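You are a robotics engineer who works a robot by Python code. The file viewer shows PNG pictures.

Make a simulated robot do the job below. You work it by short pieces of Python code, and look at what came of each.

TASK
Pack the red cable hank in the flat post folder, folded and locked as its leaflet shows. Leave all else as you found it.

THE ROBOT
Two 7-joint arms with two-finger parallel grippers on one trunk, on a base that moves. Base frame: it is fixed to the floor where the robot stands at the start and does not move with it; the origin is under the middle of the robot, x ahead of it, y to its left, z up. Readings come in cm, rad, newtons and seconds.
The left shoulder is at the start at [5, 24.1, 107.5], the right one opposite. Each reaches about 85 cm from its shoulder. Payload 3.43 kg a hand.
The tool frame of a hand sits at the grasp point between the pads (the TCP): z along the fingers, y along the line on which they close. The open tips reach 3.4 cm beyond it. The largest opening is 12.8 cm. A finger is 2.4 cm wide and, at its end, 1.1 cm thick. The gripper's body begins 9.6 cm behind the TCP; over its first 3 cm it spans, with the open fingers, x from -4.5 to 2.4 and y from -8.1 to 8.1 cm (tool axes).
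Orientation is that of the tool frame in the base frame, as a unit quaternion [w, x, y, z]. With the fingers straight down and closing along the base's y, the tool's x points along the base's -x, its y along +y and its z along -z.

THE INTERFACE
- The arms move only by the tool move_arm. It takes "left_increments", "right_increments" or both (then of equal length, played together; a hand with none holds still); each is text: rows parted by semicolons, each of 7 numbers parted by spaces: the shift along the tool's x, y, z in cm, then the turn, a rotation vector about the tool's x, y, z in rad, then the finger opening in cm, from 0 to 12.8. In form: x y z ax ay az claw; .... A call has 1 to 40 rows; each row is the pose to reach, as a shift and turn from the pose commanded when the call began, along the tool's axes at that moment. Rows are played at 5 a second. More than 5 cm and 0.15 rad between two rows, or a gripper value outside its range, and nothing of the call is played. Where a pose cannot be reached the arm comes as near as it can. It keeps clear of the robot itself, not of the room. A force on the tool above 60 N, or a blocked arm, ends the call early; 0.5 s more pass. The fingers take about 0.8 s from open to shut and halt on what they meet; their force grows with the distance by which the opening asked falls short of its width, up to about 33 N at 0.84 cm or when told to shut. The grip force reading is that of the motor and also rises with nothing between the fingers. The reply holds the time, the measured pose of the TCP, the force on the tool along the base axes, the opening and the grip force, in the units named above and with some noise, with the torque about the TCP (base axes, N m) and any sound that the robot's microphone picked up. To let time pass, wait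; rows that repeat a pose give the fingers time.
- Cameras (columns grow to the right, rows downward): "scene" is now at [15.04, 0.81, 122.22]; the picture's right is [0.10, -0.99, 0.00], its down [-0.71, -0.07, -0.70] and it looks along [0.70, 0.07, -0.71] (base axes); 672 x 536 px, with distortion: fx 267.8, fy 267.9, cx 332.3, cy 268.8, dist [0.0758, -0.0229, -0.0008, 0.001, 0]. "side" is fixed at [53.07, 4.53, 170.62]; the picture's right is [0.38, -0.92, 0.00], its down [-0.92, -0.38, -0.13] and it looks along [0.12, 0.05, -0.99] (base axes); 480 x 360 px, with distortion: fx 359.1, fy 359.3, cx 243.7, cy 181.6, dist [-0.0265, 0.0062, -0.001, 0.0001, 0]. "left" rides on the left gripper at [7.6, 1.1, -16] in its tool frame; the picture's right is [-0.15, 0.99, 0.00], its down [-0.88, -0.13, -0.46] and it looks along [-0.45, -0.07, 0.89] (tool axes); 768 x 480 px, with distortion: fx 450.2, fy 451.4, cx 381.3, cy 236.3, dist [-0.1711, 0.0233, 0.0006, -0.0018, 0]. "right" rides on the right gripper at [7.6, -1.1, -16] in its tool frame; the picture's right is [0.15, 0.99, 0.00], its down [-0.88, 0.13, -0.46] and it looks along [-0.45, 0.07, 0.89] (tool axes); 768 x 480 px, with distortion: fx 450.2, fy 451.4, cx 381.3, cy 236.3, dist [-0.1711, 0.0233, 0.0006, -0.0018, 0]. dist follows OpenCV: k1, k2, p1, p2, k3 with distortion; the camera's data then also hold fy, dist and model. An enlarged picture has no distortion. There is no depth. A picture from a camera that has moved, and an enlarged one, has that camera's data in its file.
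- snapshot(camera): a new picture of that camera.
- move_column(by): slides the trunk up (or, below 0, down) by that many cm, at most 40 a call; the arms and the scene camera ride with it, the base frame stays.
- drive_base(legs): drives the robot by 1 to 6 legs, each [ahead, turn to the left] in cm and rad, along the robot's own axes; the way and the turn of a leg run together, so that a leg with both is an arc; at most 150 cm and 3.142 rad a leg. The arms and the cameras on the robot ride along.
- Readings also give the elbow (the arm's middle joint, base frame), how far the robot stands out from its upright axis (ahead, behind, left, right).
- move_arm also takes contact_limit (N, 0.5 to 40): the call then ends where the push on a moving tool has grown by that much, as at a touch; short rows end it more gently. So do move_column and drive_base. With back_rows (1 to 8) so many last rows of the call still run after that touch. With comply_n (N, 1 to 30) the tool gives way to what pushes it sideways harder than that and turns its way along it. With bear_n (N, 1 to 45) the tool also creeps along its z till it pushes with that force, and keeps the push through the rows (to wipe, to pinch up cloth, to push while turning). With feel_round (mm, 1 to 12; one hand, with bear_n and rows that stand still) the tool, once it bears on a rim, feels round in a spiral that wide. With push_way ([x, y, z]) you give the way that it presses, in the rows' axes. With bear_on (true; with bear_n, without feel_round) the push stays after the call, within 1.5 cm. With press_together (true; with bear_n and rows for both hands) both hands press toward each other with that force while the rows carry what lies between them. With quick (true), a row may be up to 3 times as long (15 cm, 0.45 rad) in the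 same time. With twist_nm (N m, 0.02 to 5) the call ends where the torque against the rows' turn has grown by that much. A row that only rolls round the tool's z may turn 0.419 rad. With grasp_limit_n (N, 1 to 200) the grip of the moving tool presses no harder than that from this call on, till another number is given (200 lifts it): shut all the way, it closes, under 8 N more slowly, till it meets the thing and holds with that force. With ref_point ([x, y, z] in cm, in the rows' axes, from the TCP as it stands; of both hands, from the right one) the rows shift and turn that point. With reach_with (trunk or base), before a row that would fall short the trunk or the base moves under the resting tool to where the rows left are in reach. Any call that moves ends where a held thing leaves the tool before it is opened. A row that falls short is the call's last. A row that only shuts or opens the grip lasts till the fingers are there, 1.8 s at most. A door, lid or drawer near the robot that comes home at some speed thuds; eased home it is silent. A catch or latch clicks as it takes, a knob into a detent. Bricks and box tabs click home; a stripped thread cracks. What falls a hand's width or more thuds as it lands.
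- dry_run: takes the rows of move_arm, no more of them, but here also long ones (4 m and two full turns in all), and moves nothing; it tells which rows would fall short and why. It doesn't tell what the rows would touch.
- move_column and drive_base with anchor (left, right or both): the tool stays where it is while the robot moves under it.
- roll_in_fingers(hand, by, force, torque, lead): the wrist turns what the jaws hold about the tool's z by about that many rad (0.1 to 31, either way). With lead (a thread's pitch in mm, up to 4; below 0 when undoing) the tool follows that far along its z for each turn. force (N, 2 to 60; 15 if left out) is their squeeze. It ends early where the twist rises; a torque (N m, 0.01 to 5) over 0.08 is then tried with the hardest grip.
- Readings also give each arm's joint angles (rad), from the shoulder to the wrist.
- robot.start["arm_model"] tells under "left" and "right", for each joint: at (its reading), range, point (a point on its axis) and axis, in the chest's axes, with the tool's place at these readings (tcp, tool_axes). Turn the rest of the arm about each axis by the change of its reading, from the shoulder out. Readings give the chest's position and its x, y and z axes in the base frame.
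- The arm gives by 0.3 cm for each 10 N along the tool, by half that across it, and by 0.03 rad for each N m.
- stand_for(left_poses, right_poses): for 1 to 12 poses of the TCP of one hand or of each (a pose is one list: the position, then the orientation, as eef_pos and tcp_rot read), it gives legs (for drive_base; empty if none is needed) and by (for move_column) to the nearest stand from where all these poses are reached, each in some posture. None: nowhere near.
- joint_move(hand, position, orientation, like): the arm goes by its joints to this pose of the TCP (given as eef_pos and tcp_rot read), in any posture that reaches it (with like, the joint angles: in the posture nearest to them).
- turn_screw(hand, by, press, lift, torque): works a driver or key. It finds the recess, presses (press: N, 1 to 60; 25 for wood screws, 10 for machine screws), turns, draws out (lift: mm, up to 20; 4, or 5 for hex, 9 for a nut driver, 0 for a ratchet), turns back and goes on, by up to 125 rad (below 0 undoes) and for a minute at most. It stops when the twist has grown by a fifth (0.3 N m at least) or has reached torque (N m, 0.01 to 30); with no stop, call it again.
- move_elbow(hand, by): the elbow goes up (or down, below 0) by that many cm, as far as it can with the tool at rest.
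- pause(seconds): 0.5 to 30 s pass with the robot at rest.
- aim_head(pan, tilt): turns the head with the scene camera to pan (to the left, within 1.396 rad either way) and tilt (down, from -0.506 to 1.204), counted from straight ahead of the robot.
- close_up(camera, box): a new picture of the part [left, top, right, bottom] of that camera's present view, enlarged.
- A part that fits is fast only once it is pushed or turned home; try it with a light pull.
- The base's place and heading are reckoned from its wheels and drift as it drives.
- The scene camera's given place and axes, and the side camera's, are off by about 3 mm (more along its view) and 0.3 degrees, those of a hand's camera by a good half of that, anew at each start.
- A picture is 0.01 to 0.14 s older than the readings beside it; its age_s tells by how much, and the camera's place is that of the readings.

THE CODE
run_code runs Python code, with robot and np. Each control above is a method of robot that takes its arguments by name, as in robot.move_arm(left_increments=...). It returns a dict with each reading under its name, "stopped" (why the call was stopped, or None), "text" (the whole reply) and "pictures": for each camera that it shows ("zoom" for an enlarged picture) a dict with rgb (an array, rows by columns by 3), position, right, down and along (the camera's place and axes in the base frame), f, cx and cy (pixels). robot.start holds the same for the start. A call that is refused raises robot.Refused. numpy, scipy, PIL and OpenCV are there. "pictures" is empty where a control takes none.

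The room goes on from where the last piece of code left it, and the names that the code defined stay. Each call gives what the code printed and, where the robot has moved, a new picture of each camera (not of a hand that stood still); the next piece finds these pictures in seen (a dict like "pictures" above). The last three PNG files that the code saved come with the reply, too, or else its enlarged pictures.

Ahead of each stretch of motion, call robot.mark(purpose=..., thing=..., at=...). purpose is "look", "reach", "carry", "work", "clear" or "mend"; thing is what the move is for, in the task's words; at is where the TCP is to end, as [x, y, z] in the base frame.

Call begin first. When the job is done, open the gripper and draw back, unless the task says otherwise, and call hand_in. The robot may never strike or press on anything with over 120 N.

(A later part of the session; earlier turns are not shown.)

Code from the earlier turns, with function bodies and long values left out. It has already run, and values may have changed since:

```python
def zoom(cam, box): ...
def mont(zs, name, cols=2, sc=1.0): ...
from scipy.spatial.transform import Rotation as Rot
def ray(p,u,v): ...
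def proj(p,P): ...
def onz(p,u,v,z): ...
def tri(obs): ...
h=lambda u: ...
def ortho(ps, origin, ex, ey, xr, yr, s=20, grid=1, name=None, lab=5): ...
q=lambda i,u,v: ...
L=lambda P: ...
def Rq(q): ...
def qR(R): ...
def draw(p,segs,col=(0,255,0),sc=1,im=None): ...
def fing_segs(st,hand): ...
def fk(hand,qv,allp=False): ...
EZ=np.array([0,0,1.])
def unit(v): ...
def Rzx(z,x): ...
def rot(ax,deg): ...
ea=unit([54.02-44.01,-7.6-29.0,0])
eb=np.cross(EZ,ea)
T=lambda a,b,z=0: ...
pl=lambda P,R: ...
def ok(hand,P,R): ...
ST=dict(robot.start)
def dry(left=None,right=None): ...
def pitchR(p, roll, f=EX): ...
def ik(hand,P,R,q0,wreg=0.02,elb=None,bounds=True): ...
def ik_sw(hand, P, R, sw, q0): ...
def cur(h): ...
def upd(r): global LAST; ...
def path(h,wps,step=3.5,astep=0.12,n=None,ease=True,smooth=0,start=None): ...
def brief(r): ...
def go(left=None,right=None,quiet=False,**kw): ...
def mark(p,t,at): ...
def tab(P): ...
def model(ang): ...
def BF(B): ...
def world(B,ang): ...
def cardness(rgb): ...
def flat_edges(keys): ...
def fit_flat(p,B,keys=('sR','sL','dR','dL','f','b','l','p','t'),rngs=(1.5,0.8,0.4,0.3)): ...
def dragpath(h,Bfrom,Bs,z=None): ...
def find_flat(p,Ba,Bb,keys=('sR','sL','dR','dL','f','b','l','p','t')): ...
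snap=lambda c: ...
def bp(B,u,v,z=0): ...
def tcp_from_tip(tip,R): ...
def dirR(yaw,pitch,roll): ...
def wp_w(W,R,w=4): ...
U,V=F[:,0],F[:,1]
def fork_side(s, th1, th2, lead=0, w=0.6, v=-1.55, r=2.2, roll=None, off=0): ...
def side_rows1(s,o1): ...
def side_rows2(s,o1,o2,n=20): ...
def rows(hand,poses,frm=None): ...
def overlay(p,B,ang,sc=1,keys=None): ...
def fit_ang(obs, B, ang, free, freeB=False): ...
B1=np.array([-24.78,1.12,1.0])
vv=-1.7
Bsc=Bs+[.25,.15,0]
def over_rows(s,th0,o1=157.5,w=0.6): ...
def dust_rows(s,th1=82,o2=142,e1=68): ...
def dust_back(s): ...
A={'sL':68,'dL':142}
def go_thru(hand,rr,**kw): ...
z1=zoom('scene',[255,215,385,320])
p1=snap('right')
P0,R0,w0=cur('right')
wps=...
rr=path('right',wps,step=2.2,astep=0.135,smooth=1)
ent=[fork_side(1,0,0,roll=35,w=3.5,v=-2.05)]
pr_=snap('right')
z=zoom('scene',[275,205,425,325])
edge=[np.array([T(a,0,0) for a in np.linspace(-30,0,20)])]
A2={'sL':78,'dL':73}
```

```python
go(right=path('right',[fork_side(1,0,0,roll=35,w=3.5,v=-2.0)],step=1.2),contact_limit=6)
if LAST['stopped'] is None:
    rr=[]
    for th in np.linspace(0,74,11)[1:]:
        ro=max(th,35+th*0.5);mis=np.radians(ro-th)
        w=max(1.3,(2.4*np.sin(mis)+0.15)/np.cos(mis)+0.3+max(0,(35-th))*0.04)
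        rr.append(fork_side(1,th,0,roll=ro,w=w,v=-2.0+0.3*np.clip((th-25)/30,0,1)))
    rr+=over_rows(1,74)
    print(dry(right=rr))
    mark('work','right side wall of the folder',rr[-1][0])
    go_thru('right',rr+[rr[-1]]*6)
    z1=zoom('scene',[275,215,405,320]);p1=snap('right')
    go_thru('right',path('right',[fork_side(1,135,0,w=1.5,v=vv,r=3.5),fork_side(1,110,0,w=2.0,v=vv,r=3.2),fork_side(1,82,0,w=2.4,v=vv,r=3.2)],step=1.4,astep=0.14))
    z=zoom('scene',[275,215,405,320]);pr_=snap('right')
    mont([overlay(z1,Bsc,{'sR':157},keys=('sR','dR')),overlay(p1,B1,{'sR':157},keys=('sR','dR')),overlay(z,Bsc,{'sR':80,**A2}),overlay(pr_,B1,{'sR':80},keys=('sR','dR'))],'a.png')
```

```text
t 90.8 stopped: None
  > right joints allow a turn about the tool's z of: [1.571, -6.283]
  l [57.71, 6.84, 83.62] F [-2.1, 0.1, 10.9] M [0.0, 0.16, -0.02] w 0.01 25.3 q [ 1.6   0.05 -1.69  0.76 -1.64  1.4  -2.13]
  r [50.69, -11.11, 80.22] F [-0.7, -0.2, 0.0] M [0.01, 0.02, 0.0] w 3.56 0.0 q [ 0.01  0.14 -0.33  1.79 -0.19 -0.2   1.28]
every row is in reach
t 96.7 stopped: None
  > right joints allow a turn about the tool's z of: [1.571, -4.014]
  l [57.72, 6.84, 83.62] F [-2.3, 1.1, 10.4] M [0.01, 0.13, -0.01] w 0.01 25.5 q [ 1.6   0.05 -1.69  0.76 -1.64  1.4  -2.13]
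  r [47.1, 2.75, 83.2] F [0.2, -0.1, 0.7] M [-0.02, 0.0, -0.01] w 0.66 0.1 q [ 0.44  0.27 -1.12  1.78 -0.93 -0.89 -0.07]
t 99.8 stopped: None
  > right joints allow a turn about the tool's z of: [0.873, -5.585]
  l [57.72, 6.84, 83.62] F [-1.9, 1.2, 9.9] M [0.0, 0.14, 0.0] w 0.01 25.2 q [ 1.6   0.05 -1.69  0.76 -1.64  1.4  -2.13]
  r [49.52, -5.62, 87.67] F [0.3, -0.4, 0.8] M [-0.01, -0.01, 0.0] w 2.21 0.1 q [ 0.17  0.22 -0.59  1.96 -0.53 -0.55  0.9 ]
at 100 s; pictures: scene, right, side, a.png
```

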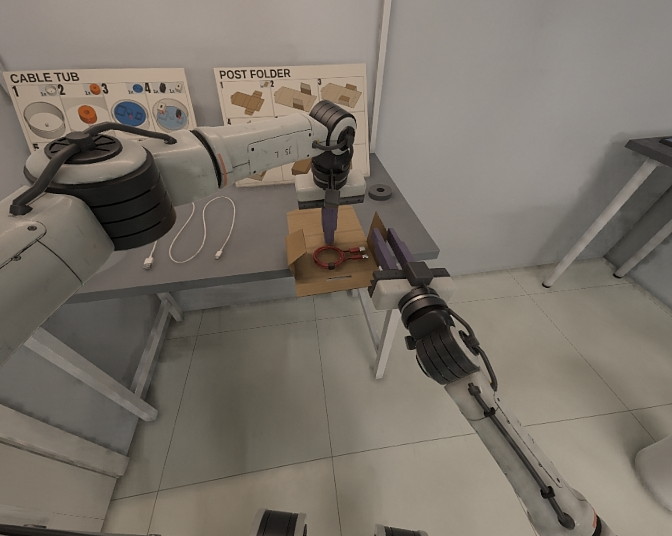

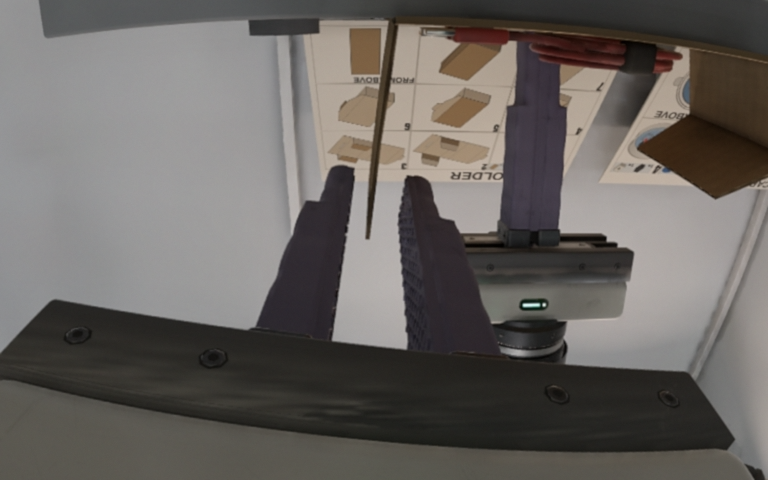

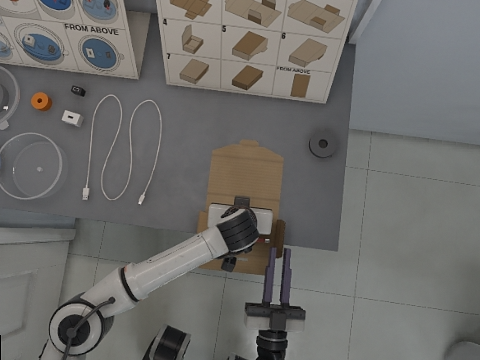

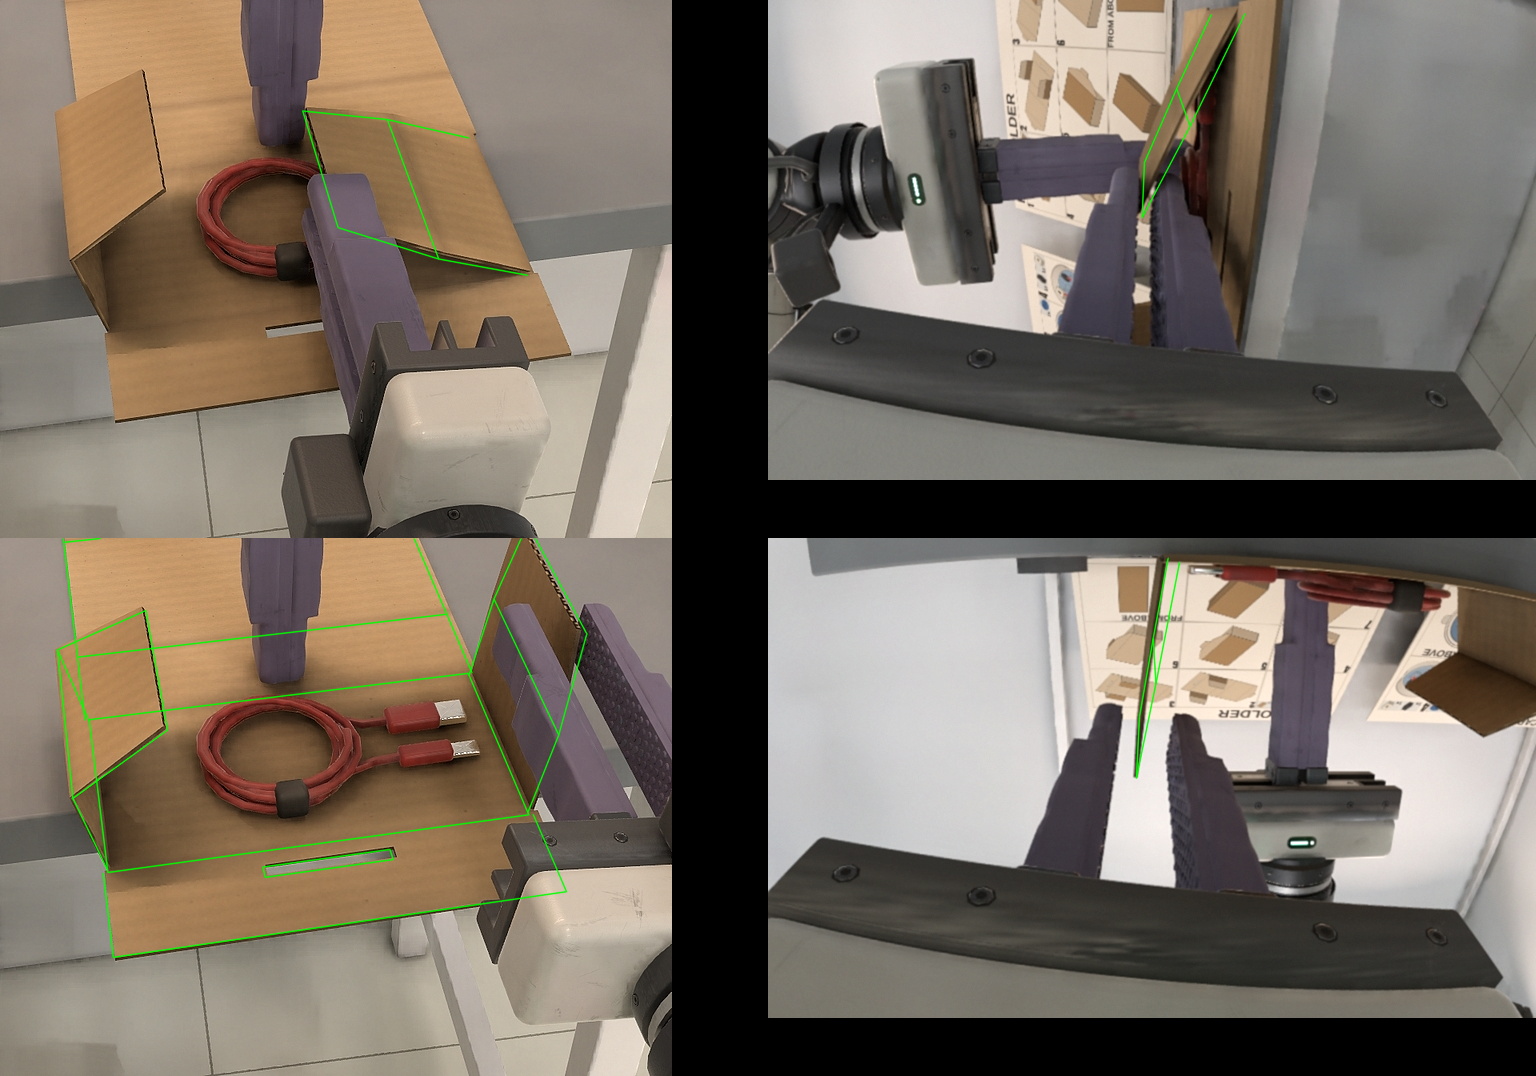

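```python
B1=np.array([-24.58,1.12,1.0])
rr=dust_rows(1,82,140,70)[1:]
print(dry(right=rr))
mark('work','right dust flap of the folder',rr[-1][0])
go_thru('right',rr+[rr[-1]]*3)
z1=zoom('scene',[275,215,405,320]);p1=snap('right')
A={'sR':70,'dR':140}
go_thru('right',dust_back(1))
z=zoom('scene',[275,215,405,320]);pr_=snap('right');A2={'sL':78,'dL':73,'sR':79,'dR':72}
mont([overlay(z1,Bsc,A,keys=('sR','dR')),overlay(p1,B1,A,keys=('sR','dR')),overlay(z,Bsc,A2),overlay(pr_,B1,A2,keys=('sR','dR'))],'a.png')
```

```text
every row is in reach
t 104.1 stopped: stopped in row 18 (right hand): the held thing left the tool; the commanded pose is now the measured one
  > right joints allow a turn about the tool's z of: [2.443, -3.665]
  > stopped in row 18 (right hand): the held thing left the tool; the commanded pose is now the measured one
  l [57.74, 6.81, 83.62] F [-1.5, -0.7, 10.3] M [0.02, 0.07, 0.0] w 0.01 25.1 q [ 1.6   0.05 -1.69  0.76 -1.64  1.4  -2.13]
  r [48.76, -2.34, 84.45] F [2.3, 1.0, -0.8] M [0.08, 0.05, 0.03] w 0.58 4.6 q [ 0.57  0.46 -1.2   1.87 -0.8  -0.92 -0.3 ]
t 107.2 stopped: None
  > right joints allow a turn about the tool's z of: [3.316, -3.142]
  l [57.74, 6.73, 83.78] F [-1.5, -0.4, 9.6] M [-0.02, 0.13, -0.04] w 0.01 25.0 q [ 1.6   0.05 -1.69  0.76 -1.64  1.4  -2.13]
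  r [48.93, -3.52, 82.66] F [-0.4, 0.4, 1.0] M [0.02, 0.0, 0.02] w 0.55 0.3 q [ 0.64  0.52 -1.32  1.83 -0.86 -0.95 -0.66]
t 110.6 stopped: None
  > right joints allow a turn about the tool's z of: [1.92, -4.363]
  l [57.74, 6.73, 83.78] F [-2.5, -0.2, 10.7] M [-0.01, 0.09, -0.04] w 0.01 25.1 q [ 1.6   0.05 -1.69  0.76 -1.64  1.4  -2.13]
  r [48.78, -3.03, 85.86] F [-0.1, 0.2, -1.0] M [0.01, 0.03, 0.02] w 2.59 0.0 q [ 0.43  0.42 -1.    1.92 -0.76 -0.81  0.2 ]
at 111 s; pictures: scene, right, side, a.png
```

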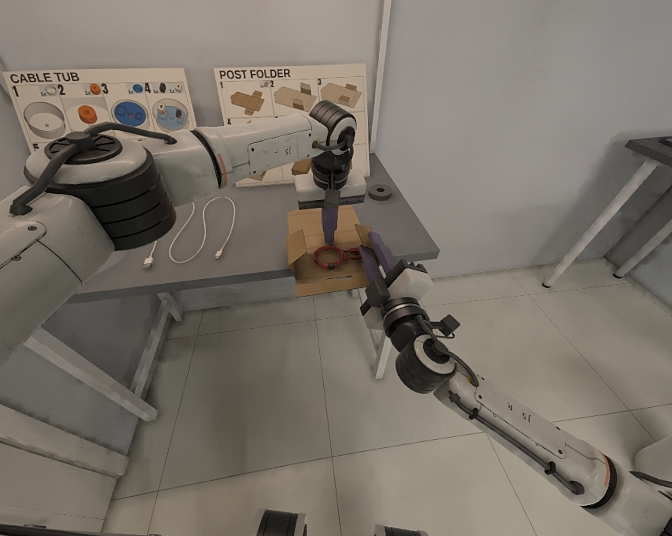

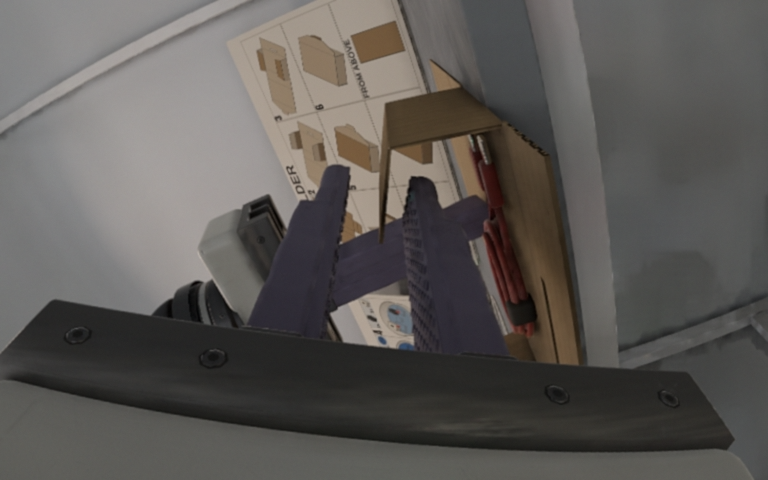

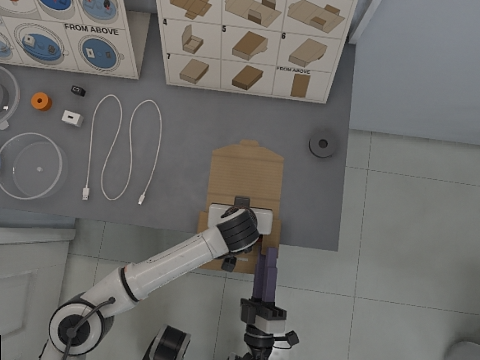

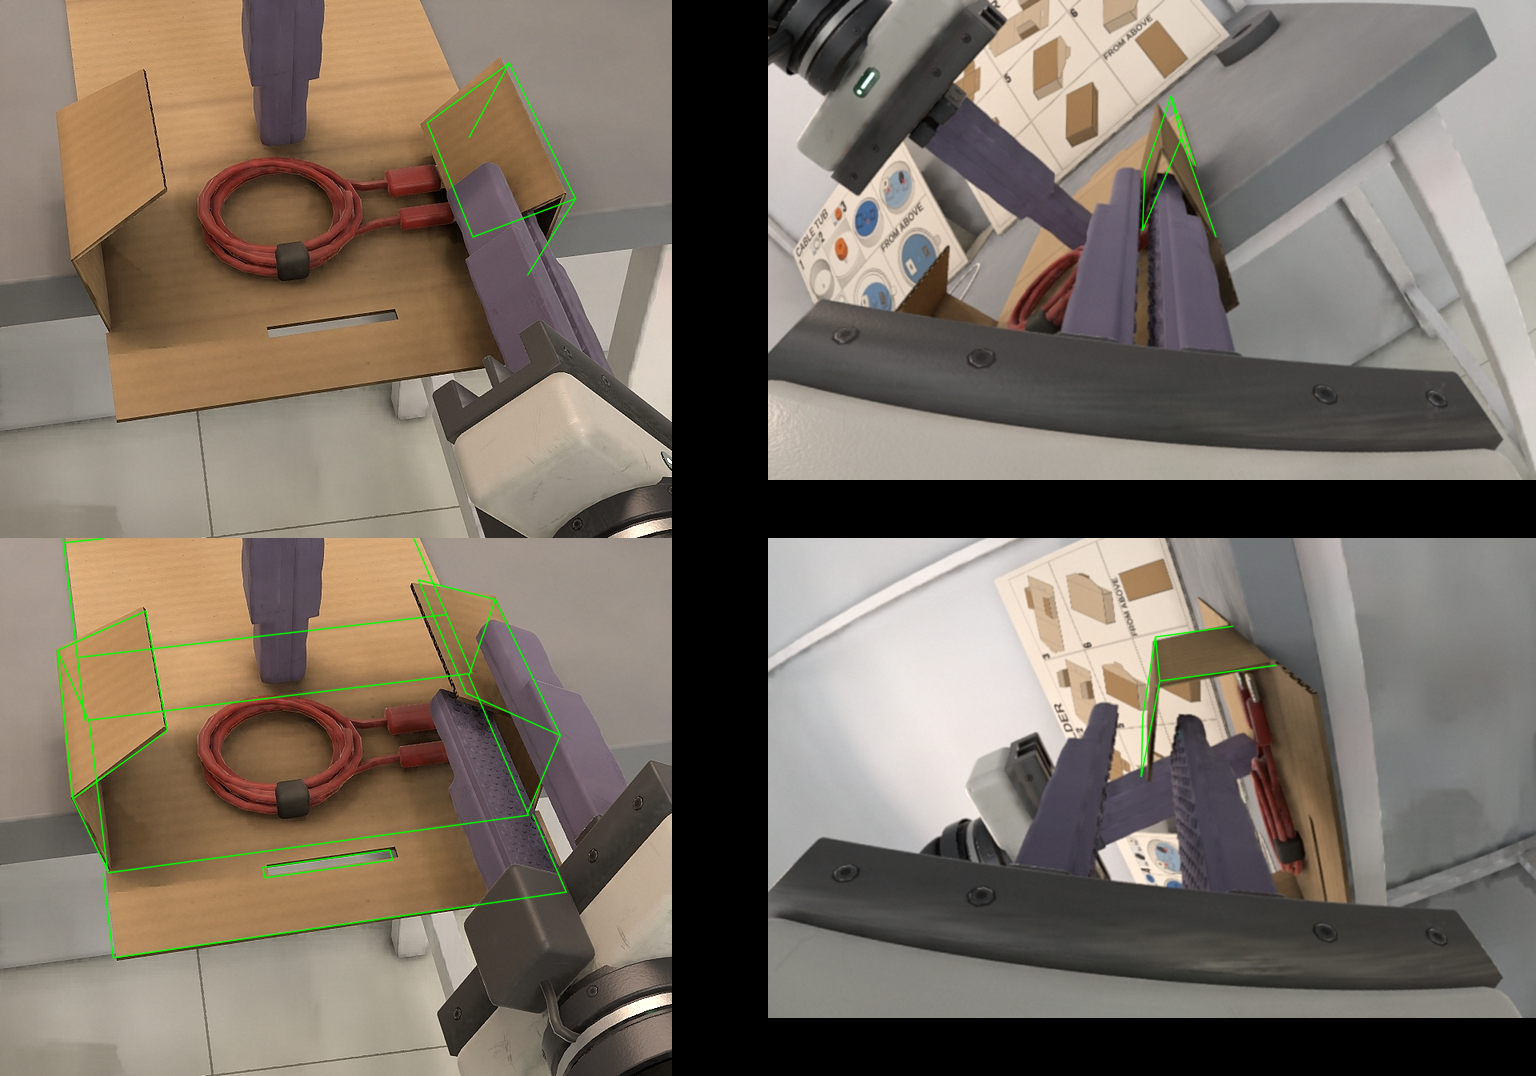

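```python
psi=22
def pinch_pose(B,back=0,w=0.0,z=0.05):
    o,F=BF(B);d=-F[:,0]*np.cos(np.radians(psi))+F[:,1]*np.sin(np.radians(psi))
    R=pitchR(0,-90,d);return (tcp_from_tip(bp(B,7.0,-7.0,z)-back*d,R),R,w)
B2=np.array([-22.1,5.5,-90.0])
P0,R0,w0=cur('right')
pre=pinch_pose(B1,4.2,2.6)
wps=[(P0-4.2*V,R0,w0),(pinch_pose(B1,3.5,2.6,5)[0],pitchR(0,-80,rot(EZ,45)@V),2.6),pre]
rr=path('right',wps,step=2.0,astep=0.11,smooth=1)
rr2=path('right',[pinch_pose(B1,0,2.6)],step=1.3,start=list(pre))
turnB=[np.array([np.interp(y,[-90,-45,1],[B2[0],-24.6,B1[0]]),np.interp(y,[-90,-45,1],[B2[1],2.6,B1[1]]),y]) for y in np.linspace(1,-90,10)[1:]]
print(len(rr),len(rr2),dry(right=rr+rr2+[pinch_pose(B) for B in turnB]))
for P,R,w in rr: print((P+3.4*R[:,2]-BF(B1)[0])@BF(B1)[1],end=' ')
print()
for B in turnB:
    W=np.vstack(list(world(B,A2).values()));print(B,round(np.min(np.linalg.norm((W-T(-6.3,26.5))[:,:2],axis=1))-3.55,1),tab(pinch_pose(B)[0]+3.4*pinch_pose(B)[1][:,2]))
Rl2=pitchR(66,0,ea);Phd2=tcp_from_tip(bp(B2,-1.0,0.7,0.55),Rl2)
print(dry(left=[(cur('left')[0]+6*EZ-2*V,cur('left')[1],0),(Phd2+10*EZ-2*ea,Rl2,0),(Phd2-0.5*EZ,Rl2,0)]))
```

```text
16 5 every row is in reach
[ 7.08 -2.96  5.7 ] [ 7.14 -4.48  5.69] [ 7.36 -5.61  5.67] [ 7.68 -5.98  5.64] [ 8.13 -6.07  5.59] [ 8.59 -6.2   5.52] [ 9.06 -6.35  5.43] [ 9.54 -6.53  5.34] [10.04 -6.74  5.23] [10.52 -6.97  5.06] [10.85 -7.24  4.57] [10.92 -7.54  3.65] [10.89 -7.86  2.48] [10.86 -8.2   1.39] [10.87 -8.44  0.57] [10.89 -8.57  0.05] 
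[-24.58   1.45  -9.11] 5.1 [-18.78  -6.57   0.12]
[-24.59   1.77 -19.22] 4.9 [-20.28  -7.14   0.12]
[-24.59   2.1  -29.33] 2.9 [-21.92  -7.44   0.12]
[-24.6    2.42 -39.44] 2.5 [-23.64  -7.43   0.12]
[-24.35   2.89 -49.56] 3.0 [-25.13  -6.97   0.12]
[-23.79   3.55 -59.67] 2.9 [-26.29  -6.03   0.12]
[-23.22   4.2  -69.78] 3.1 [-27.37  -4.79   0.12]
[-22.66   4.85 -79.89] 5.7 [-28.32  -3.27   0.12]
[-22.1   5.5 -90. ] 8.8 [-29.1   -1.5    0.12]
left hand would fall short: row 2, 3 (row 2: joint 7 at its end (1 is at the shoulder); short by 1.7 cm and 0.663 rad; another posture of the arm reaches the last pose; with reach_with the robot looks for a place from which the rows are in reach)
at 111 s; pictures: scene, side
```

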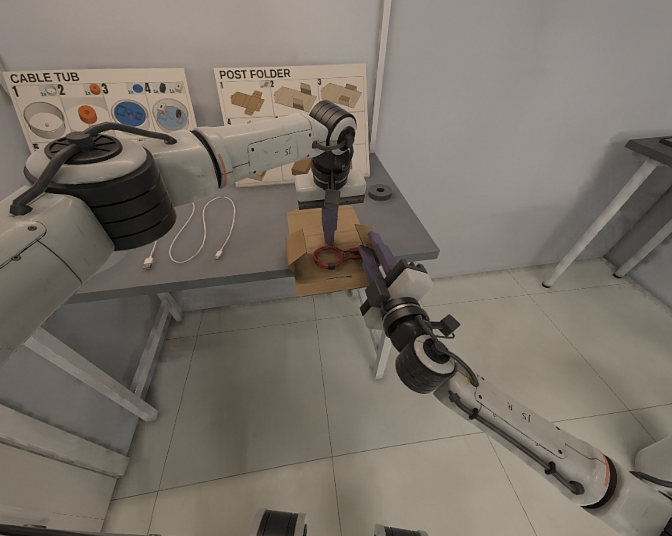

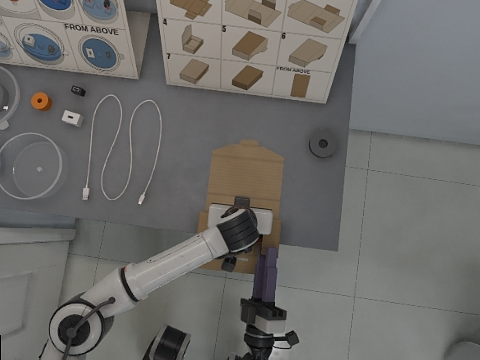

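```python
mark('reach','front panel of the folder',pinch_pose(B1)[0])
go(right=rr)
go(right=path('right',[pinch_pose(B1,0,2.6)],step=1.3))
z=zoom('scene',[285,225,425,335]);pr_=snap('right')
mont([overlay(z,Bsc,A2,keys=('f','slot')),overlay(pr_,B1,A2,keys=('f','sR'))],'a.png')
print((cur('right')[0]+3.4*cur('right')[1][:,2]-BF(B1)[0])@BF(B1)[1])
```

```text
t 114.0 stopped: None
  > right joints allow a turn about the tool's z of: [3.665, -2.967]
  l [57.74, 6.73, 83.78] F [-1.3, 0.8, 9.2] M [-0.01, 0.13, 0.0] w 0.01 24.8 q [ 1.6   0.05 -1.69  0.76 -1.64  1.4  -2.13]
  r [46.21, -11.02, 80.15] F [0.1, 0.3, 0.7] M [0.04, 0.03, 0.0] w 2.59 0.1 q [ 0.58  0.49 -0.53  1.06 -0.87  1.31 -0.12]
t 115.5 stopped: None
  > right joints allow a turn about the tool's z of: [3.84, -2.967]
  l [57.74, 6.73, 83.78] F [-2.0, 0.3, 10.0] M [-0.03, 0.07, 0.01] w 0.01 25.0 q [ 1.6   0.05 -1.69  0.76 -1.64  1.4  -2.13]
  r [46.5, -6.83, 80.14] F [-0.1, 0.0, 0.3] M [0.01, 0.0, -0.01] w 2.59 0.1 q [ 0.59  0.44 -0.56  1.1  -0.91  1.23 -0.1 ]
[ 6.95 -7.08 -0.03]
at 115 s; pictures: scene, right, side, a.png
```

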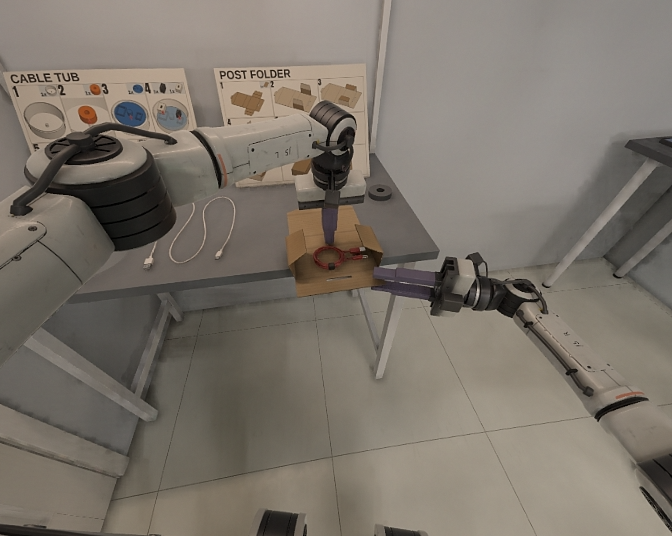

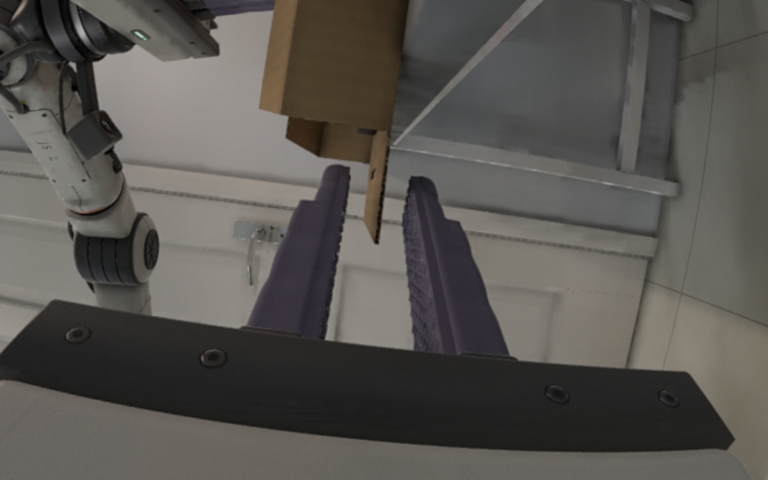

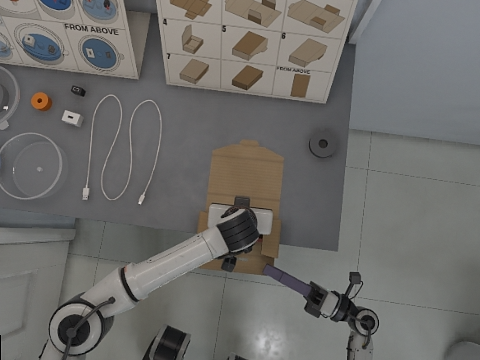

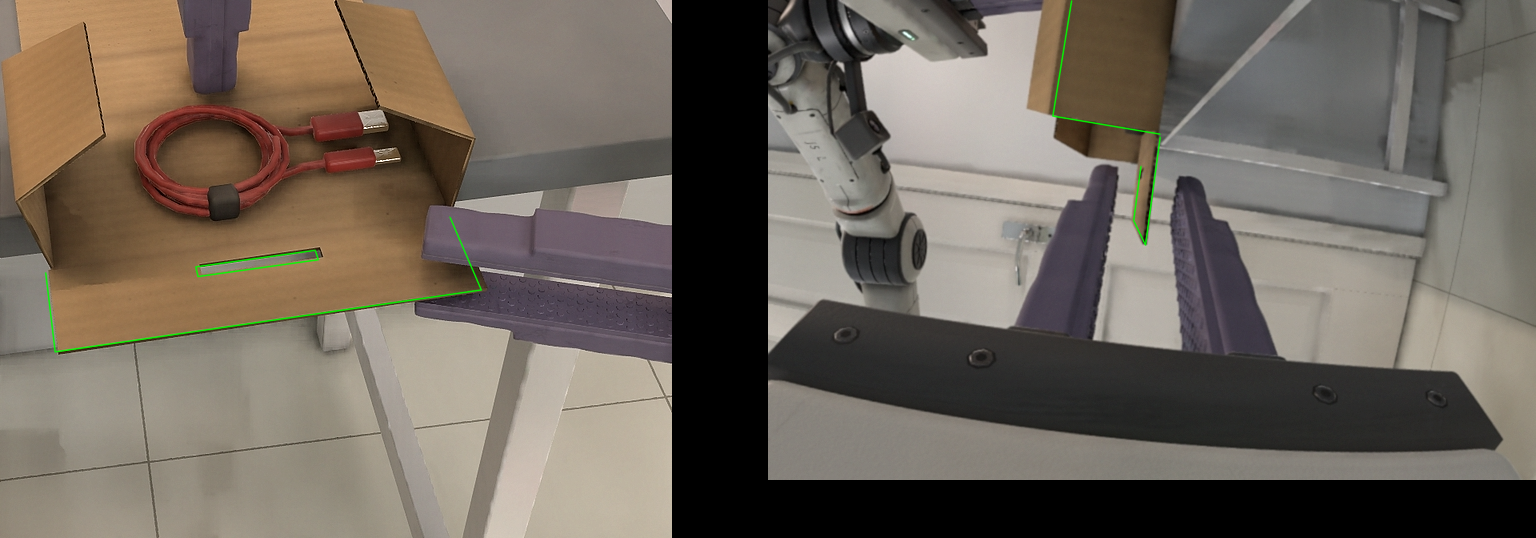

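```python
go(right=[pinch_pose(B1,0,0,0.15)]*7,grasp_limit_n=20)
Rl2=pitchR(66,-90,ea);Phd2=tcp_from_tip(bp(B2,-1.0,0.7,0.5),Rl2)
P0,R0,_=cur('left')
pl_=path('left',[(P0+4*EZ,R0,0),(Phd2+10*EZ-2*ea,Rl2,0)],step=2.5,smooth=1)
print(dry(left=pl_+[(Phd2-0.5*EZ,Rl2,0)]))
if ST['right_gripper_width']<0.4 and dry(left=pl_).startswith('every'):
    mark('clear','flat post folder',pl_[-1][0])
    go(left=pl_)
    rr=path('right',[pinch_pose(B,0,0,0.35) for B in turnB[:5]],step=1.2,astep=0.07)
    mark('carry','flat post folder',pinch_pose(B2)[0])
    print(dry(right=rr))
    go(right=rr)
    zsd=zoom('side',[180,130,360,275]);print(turnB[4],fit_flat(zsd,turnB[4],keys=('f','b','l','p','t')))
```

```text
t 117.4 stopped: None
  > right joints allow a turn about the tool's z of: [3.84, -2.967]
  l [57.75, 6.73, 83.78] F [-1.3, 0.3, 10.2] M [-0.02, 0.13, 0.01] w 0.01 25.0 q [ 1.6   0.05 -1.69  0.76 -1.64  1.4  -2.13]
  r [46.71, -6.81, 80.42] F [2.7, 0.8, -0.9] M [-0.08, 0.03, -0.02] w 0.14 20.0 q [ 0.6   0.43 -0.56  1.08 -0.9   1.24 -0.1 ]
every row is in reach
t 119.3 stopped: None
  > left joints allow a turn about the tool's z of: [0.698, -5.411]
  l [56.98, 6.83, 93.09] F [-0.1, -0.3, 0.3] M [0.03, 0.0, 0.0] w 0.01 25.6 q [ 1.64  0.26 -1.42  0.82 -1.36  1.44 -2.31]
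  r [46.71, -6.81, 80.37] F [0.1, -0.3, -0.8] M [-0.05, -0.03, -0.01] w 0.14 20.5 q [ 0.6   0.43 -0.56  1.09 -0.9   1.24 -0.1 ]
every row is in reach
t 123.2 stopped: None
  > right joints allow a turn about the tool's z of: [3.84, -3.84]
  l [56.99, 6.84, 93.05] F [0.8, -0.2, -0.2] M [0.02, -0.02, 0.0] w 0.01 24.5 q [ 1.64  0.26 -1.42  0.82 -1.36  1.44 -2.31]
  r [40.91, 1.85, 80.54] F [0.6, -0.5, -0.4] M [-0.02, 0.07, 0.02] w 0.14 19.9 q [ 0.37  0.54 -1.17  1.94 -1.02 -0.58  0.  ]
[-24.35   2.89 -49.56] (array([-24.3 ,   2.72, -49.43]), 173, 0.027696615628898014)
at 123 s; pictures: scene, right, left, side, 349_zoom.png
```

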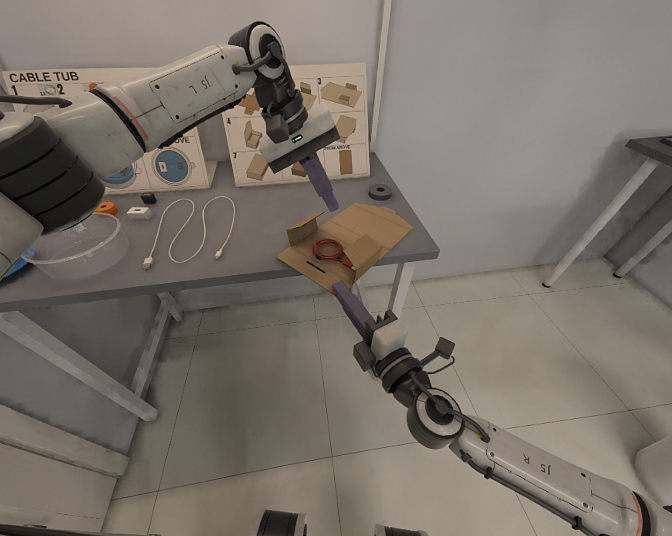

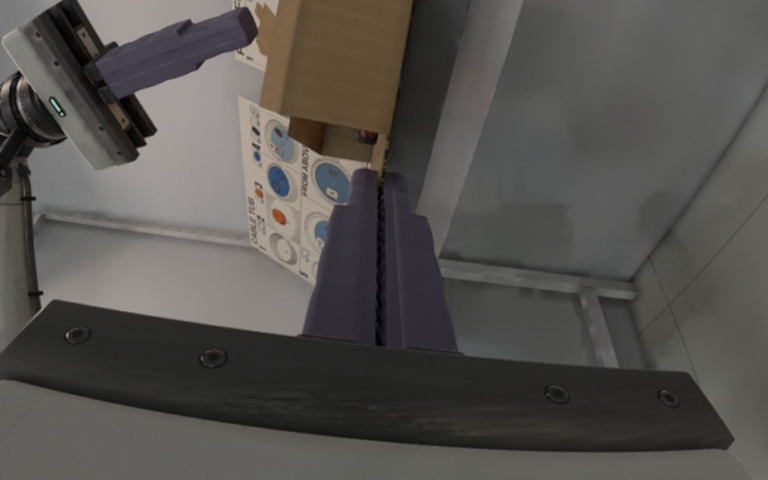

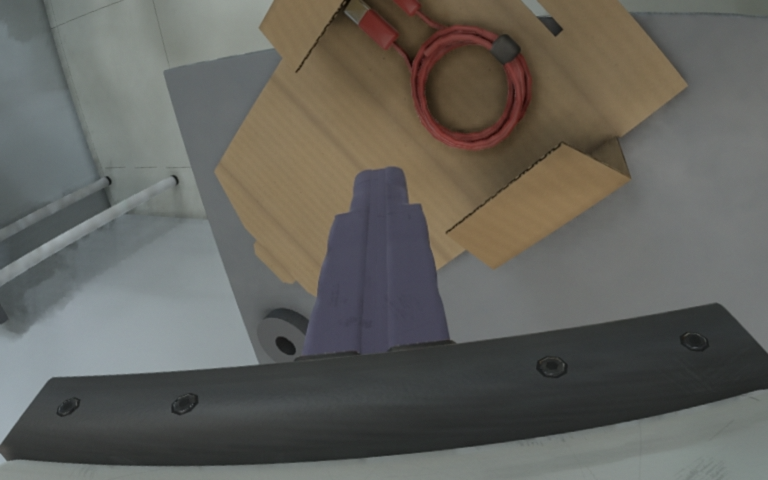

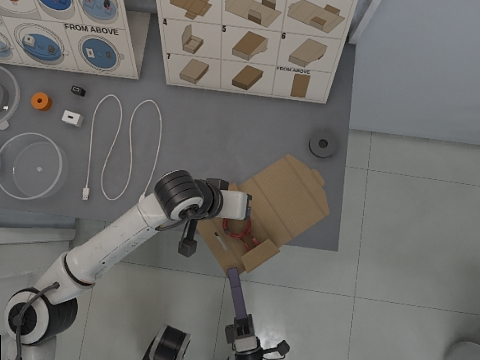

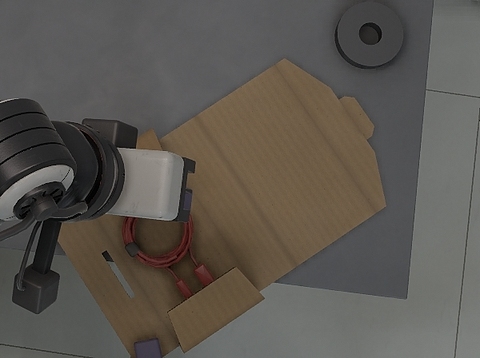

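```python
rr=path('right',[pinch_pose(B+[0,0.1,0],0,0,z_) for B,z_ in zip(turnB[5:],(0.35,0.35,0.3,0.15))],step=1.2,astep=0.07)
print(dry(right=rr))
go(right=rr)
K=('f','b','l','p','t')
zsd=zoom('side',[180,140,370,282]);z=zoom('scene',[275,200,455,325]);pl2=snap('left')
for p in (zsd,z,pl2): print(fit_flat(p,B2,keys=K))
o,F=BF(B2)
a=ortho([zsd],T(0,0,0.1),ea,eb,(-34,6),(-7,18),s=30)
b=ortho([pl2],T(0,0,0.8),ea,eb,(-34,6),(-7,18),s=30)
mont([a,b],'a.png',cols=1)
```

```text
every row is in reach
t 126.4 stopped: None
  > right joints allow a turn about the tool's z of: [0.175, -3.491]
  l [56.99, 6.84, 93.05] F [-0.2, 0.2, 0.4] M [-0.06, 0.02, -0.01] w 0.01 25.2 q [ 1.64  0.26 -1.42  0.82 -1.36  1.44 -2.31]
  r [44.67, 9.15, 80.39] F [1.0, -0.2, -0.4] M [-0.01, 0.05, -0.04] w 0.14 20.4 q [ 0.46 -0.18 -1.27  1.31 -1.18 -1.39 -0.04]
(array([-21.75,   5.22, -90.41]), 163, 0.016571424978217036)
(array([-21.44,   5.7 , -90.36]), 98, 0.005463826902094491)
(array([-22.05,   5.53, -90.67]), 88, 0.016621459632426307)
at 126 s; pictures: scene, right, side, a.png
```

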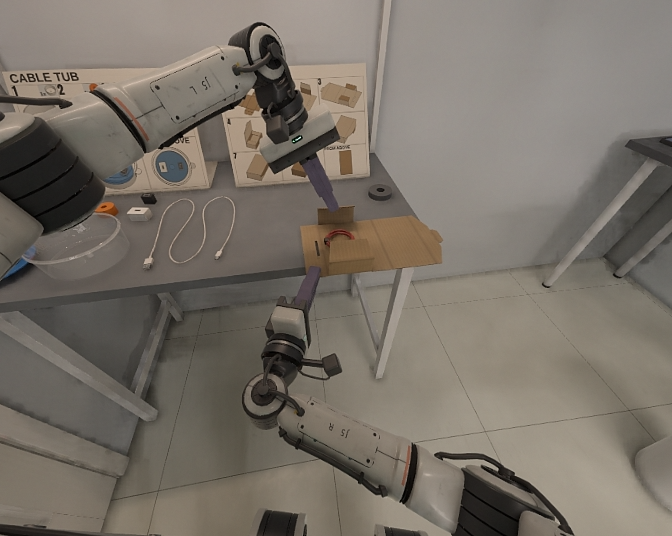

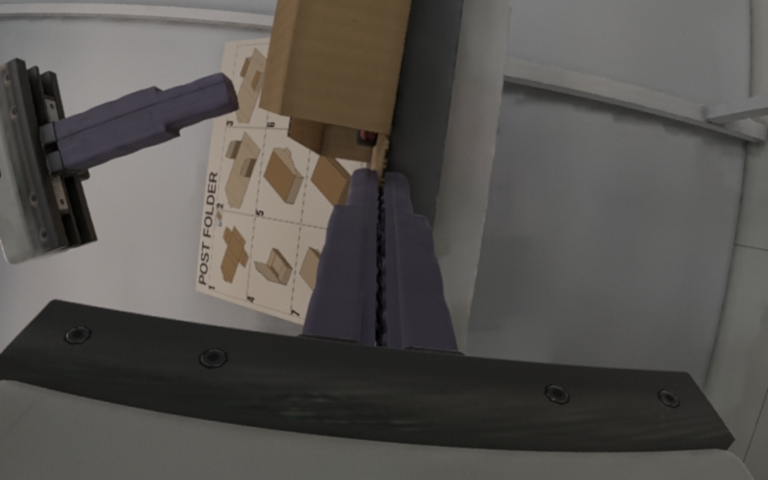

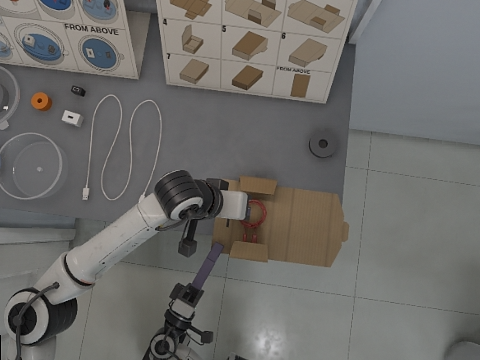

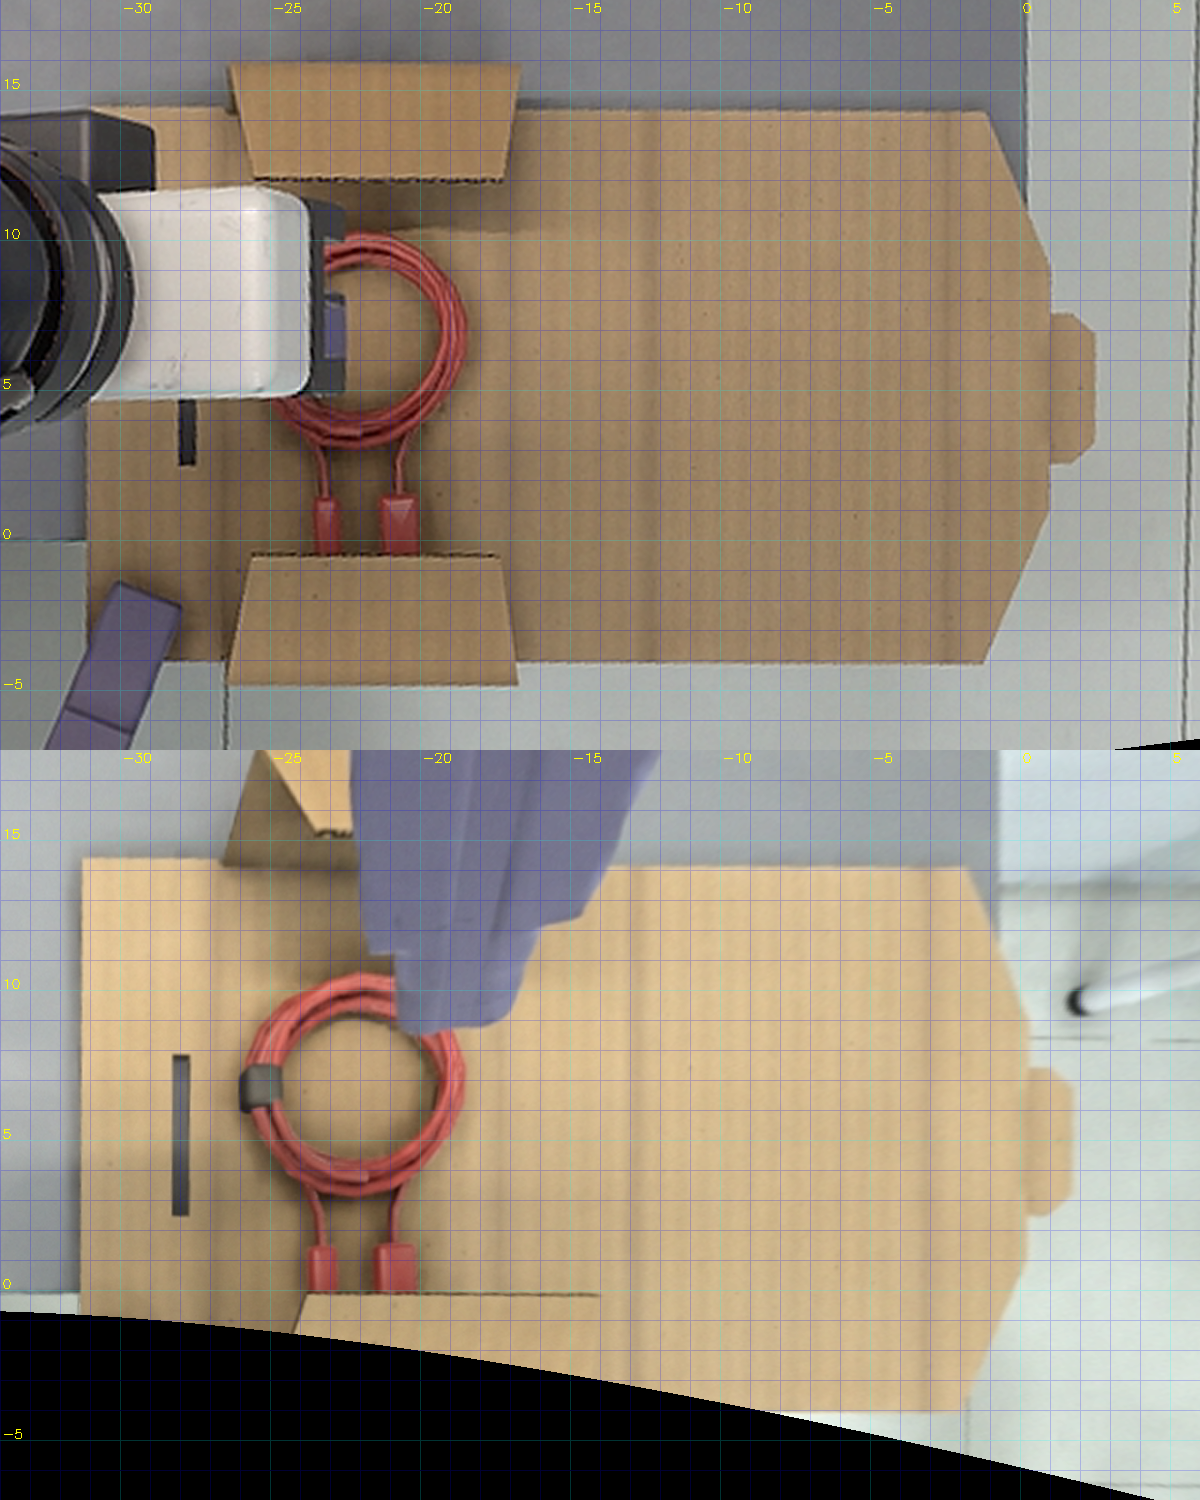

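```python
P0,R0,_=cur('right')
rr=path('right',[(P0-0.3*ea+0.15*eb,R0,0)],n=3,ease=False)
B2=np.array([-22.1,5.5,-90.4]);Bl=B2+[-0.2,0.1,0]
Rl2=rot(ea,8)@pitchR(72,-90,ea);print(Rl2[:,2]@np.stack([ea,eb,EZ],1))
hp=lambda u,v,z:(tcp_from_tip(bp(Bl,u,v,z),Rl2),Rl2,0)
pl_=path('left',[hp(-1.3,0.0,3.2),hp(-1.3,0.1,0.85)],step=1.5,astep=0.05)
pl3=path('left',[hp(-1.3,1.95,0.8)],step=0.5,ease=False,start=list(hp(-1.3,0.1,0.85)))
print(dry(left=pl_+pl3+[hp(-1.3,1.3,0)]))
mark('reach','base of the folder',hp(-1.3,1.3,0.5)[0])
go(left=pl_,right=rr)
go(left=path('left',[hp(-1.3,1.95,0.8)],step=0.5,ease=False),contact_limit=4)
pl2=snap('left');o,F=BF(Bl)
print(fit_flat(pl2,Bl,keys=K))
ortho([pl2],o+0.7*EZ,F[:,1],-F[:,0],(-10,10),(-8,8),s=40,name='a.png')
```

```text
[ 0.31  0.13 -0.94]
every row is in reach
t 128.4 stopped: None
  > left joints allow a turn about the tool's z of: [0.698, -5.236]
  > right joints allow a turn about the tool's z of: [0.0, -3.491]
  l [57.19, 5.44, 84.1] F [0.4, 0.0, -0.2] M [0.0, 0.01, -0.01] w 0.01 25.4 q [ 1.53  0.26 -1.53  0.97 -1.54  1.23 -2.19]
  r [44.67, 9.48, 80.25] F [-0.1, 0.3, -0.5] M [0.0, 0.05, -0.01] w 0.14 20.5 q [ 0.46 -0.2  -1.27  1.29 -1.19 -1.39 -0.04]
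t 129.6 stopped: None
  > left joints allow a turn about the tool's z of: [0.698, -5.061]
  l [57.7, 3.55, 84.45] F [1.1, -0.3, -0.1] M [-0.05, 0.01, -0.03] w 0.01 25.1 q [ 1.54  0.19 -1.54  0.91 -1.55  1.24 -2.19]
  r [44.68, 9.46, 80.25] F [0.6, -0.6, -0.3] M [-0.03, 0.04, -0.05] w 0.14 19.8 q [ 0.46 -0.2  -1.27  1.29 -1.19 -1.39 -0.04]
(array([-22.39,   5.79, -90.98]), 90, 0.02122296729039857)
at 130 s; pictures: scene, right, left, side, a.png
```

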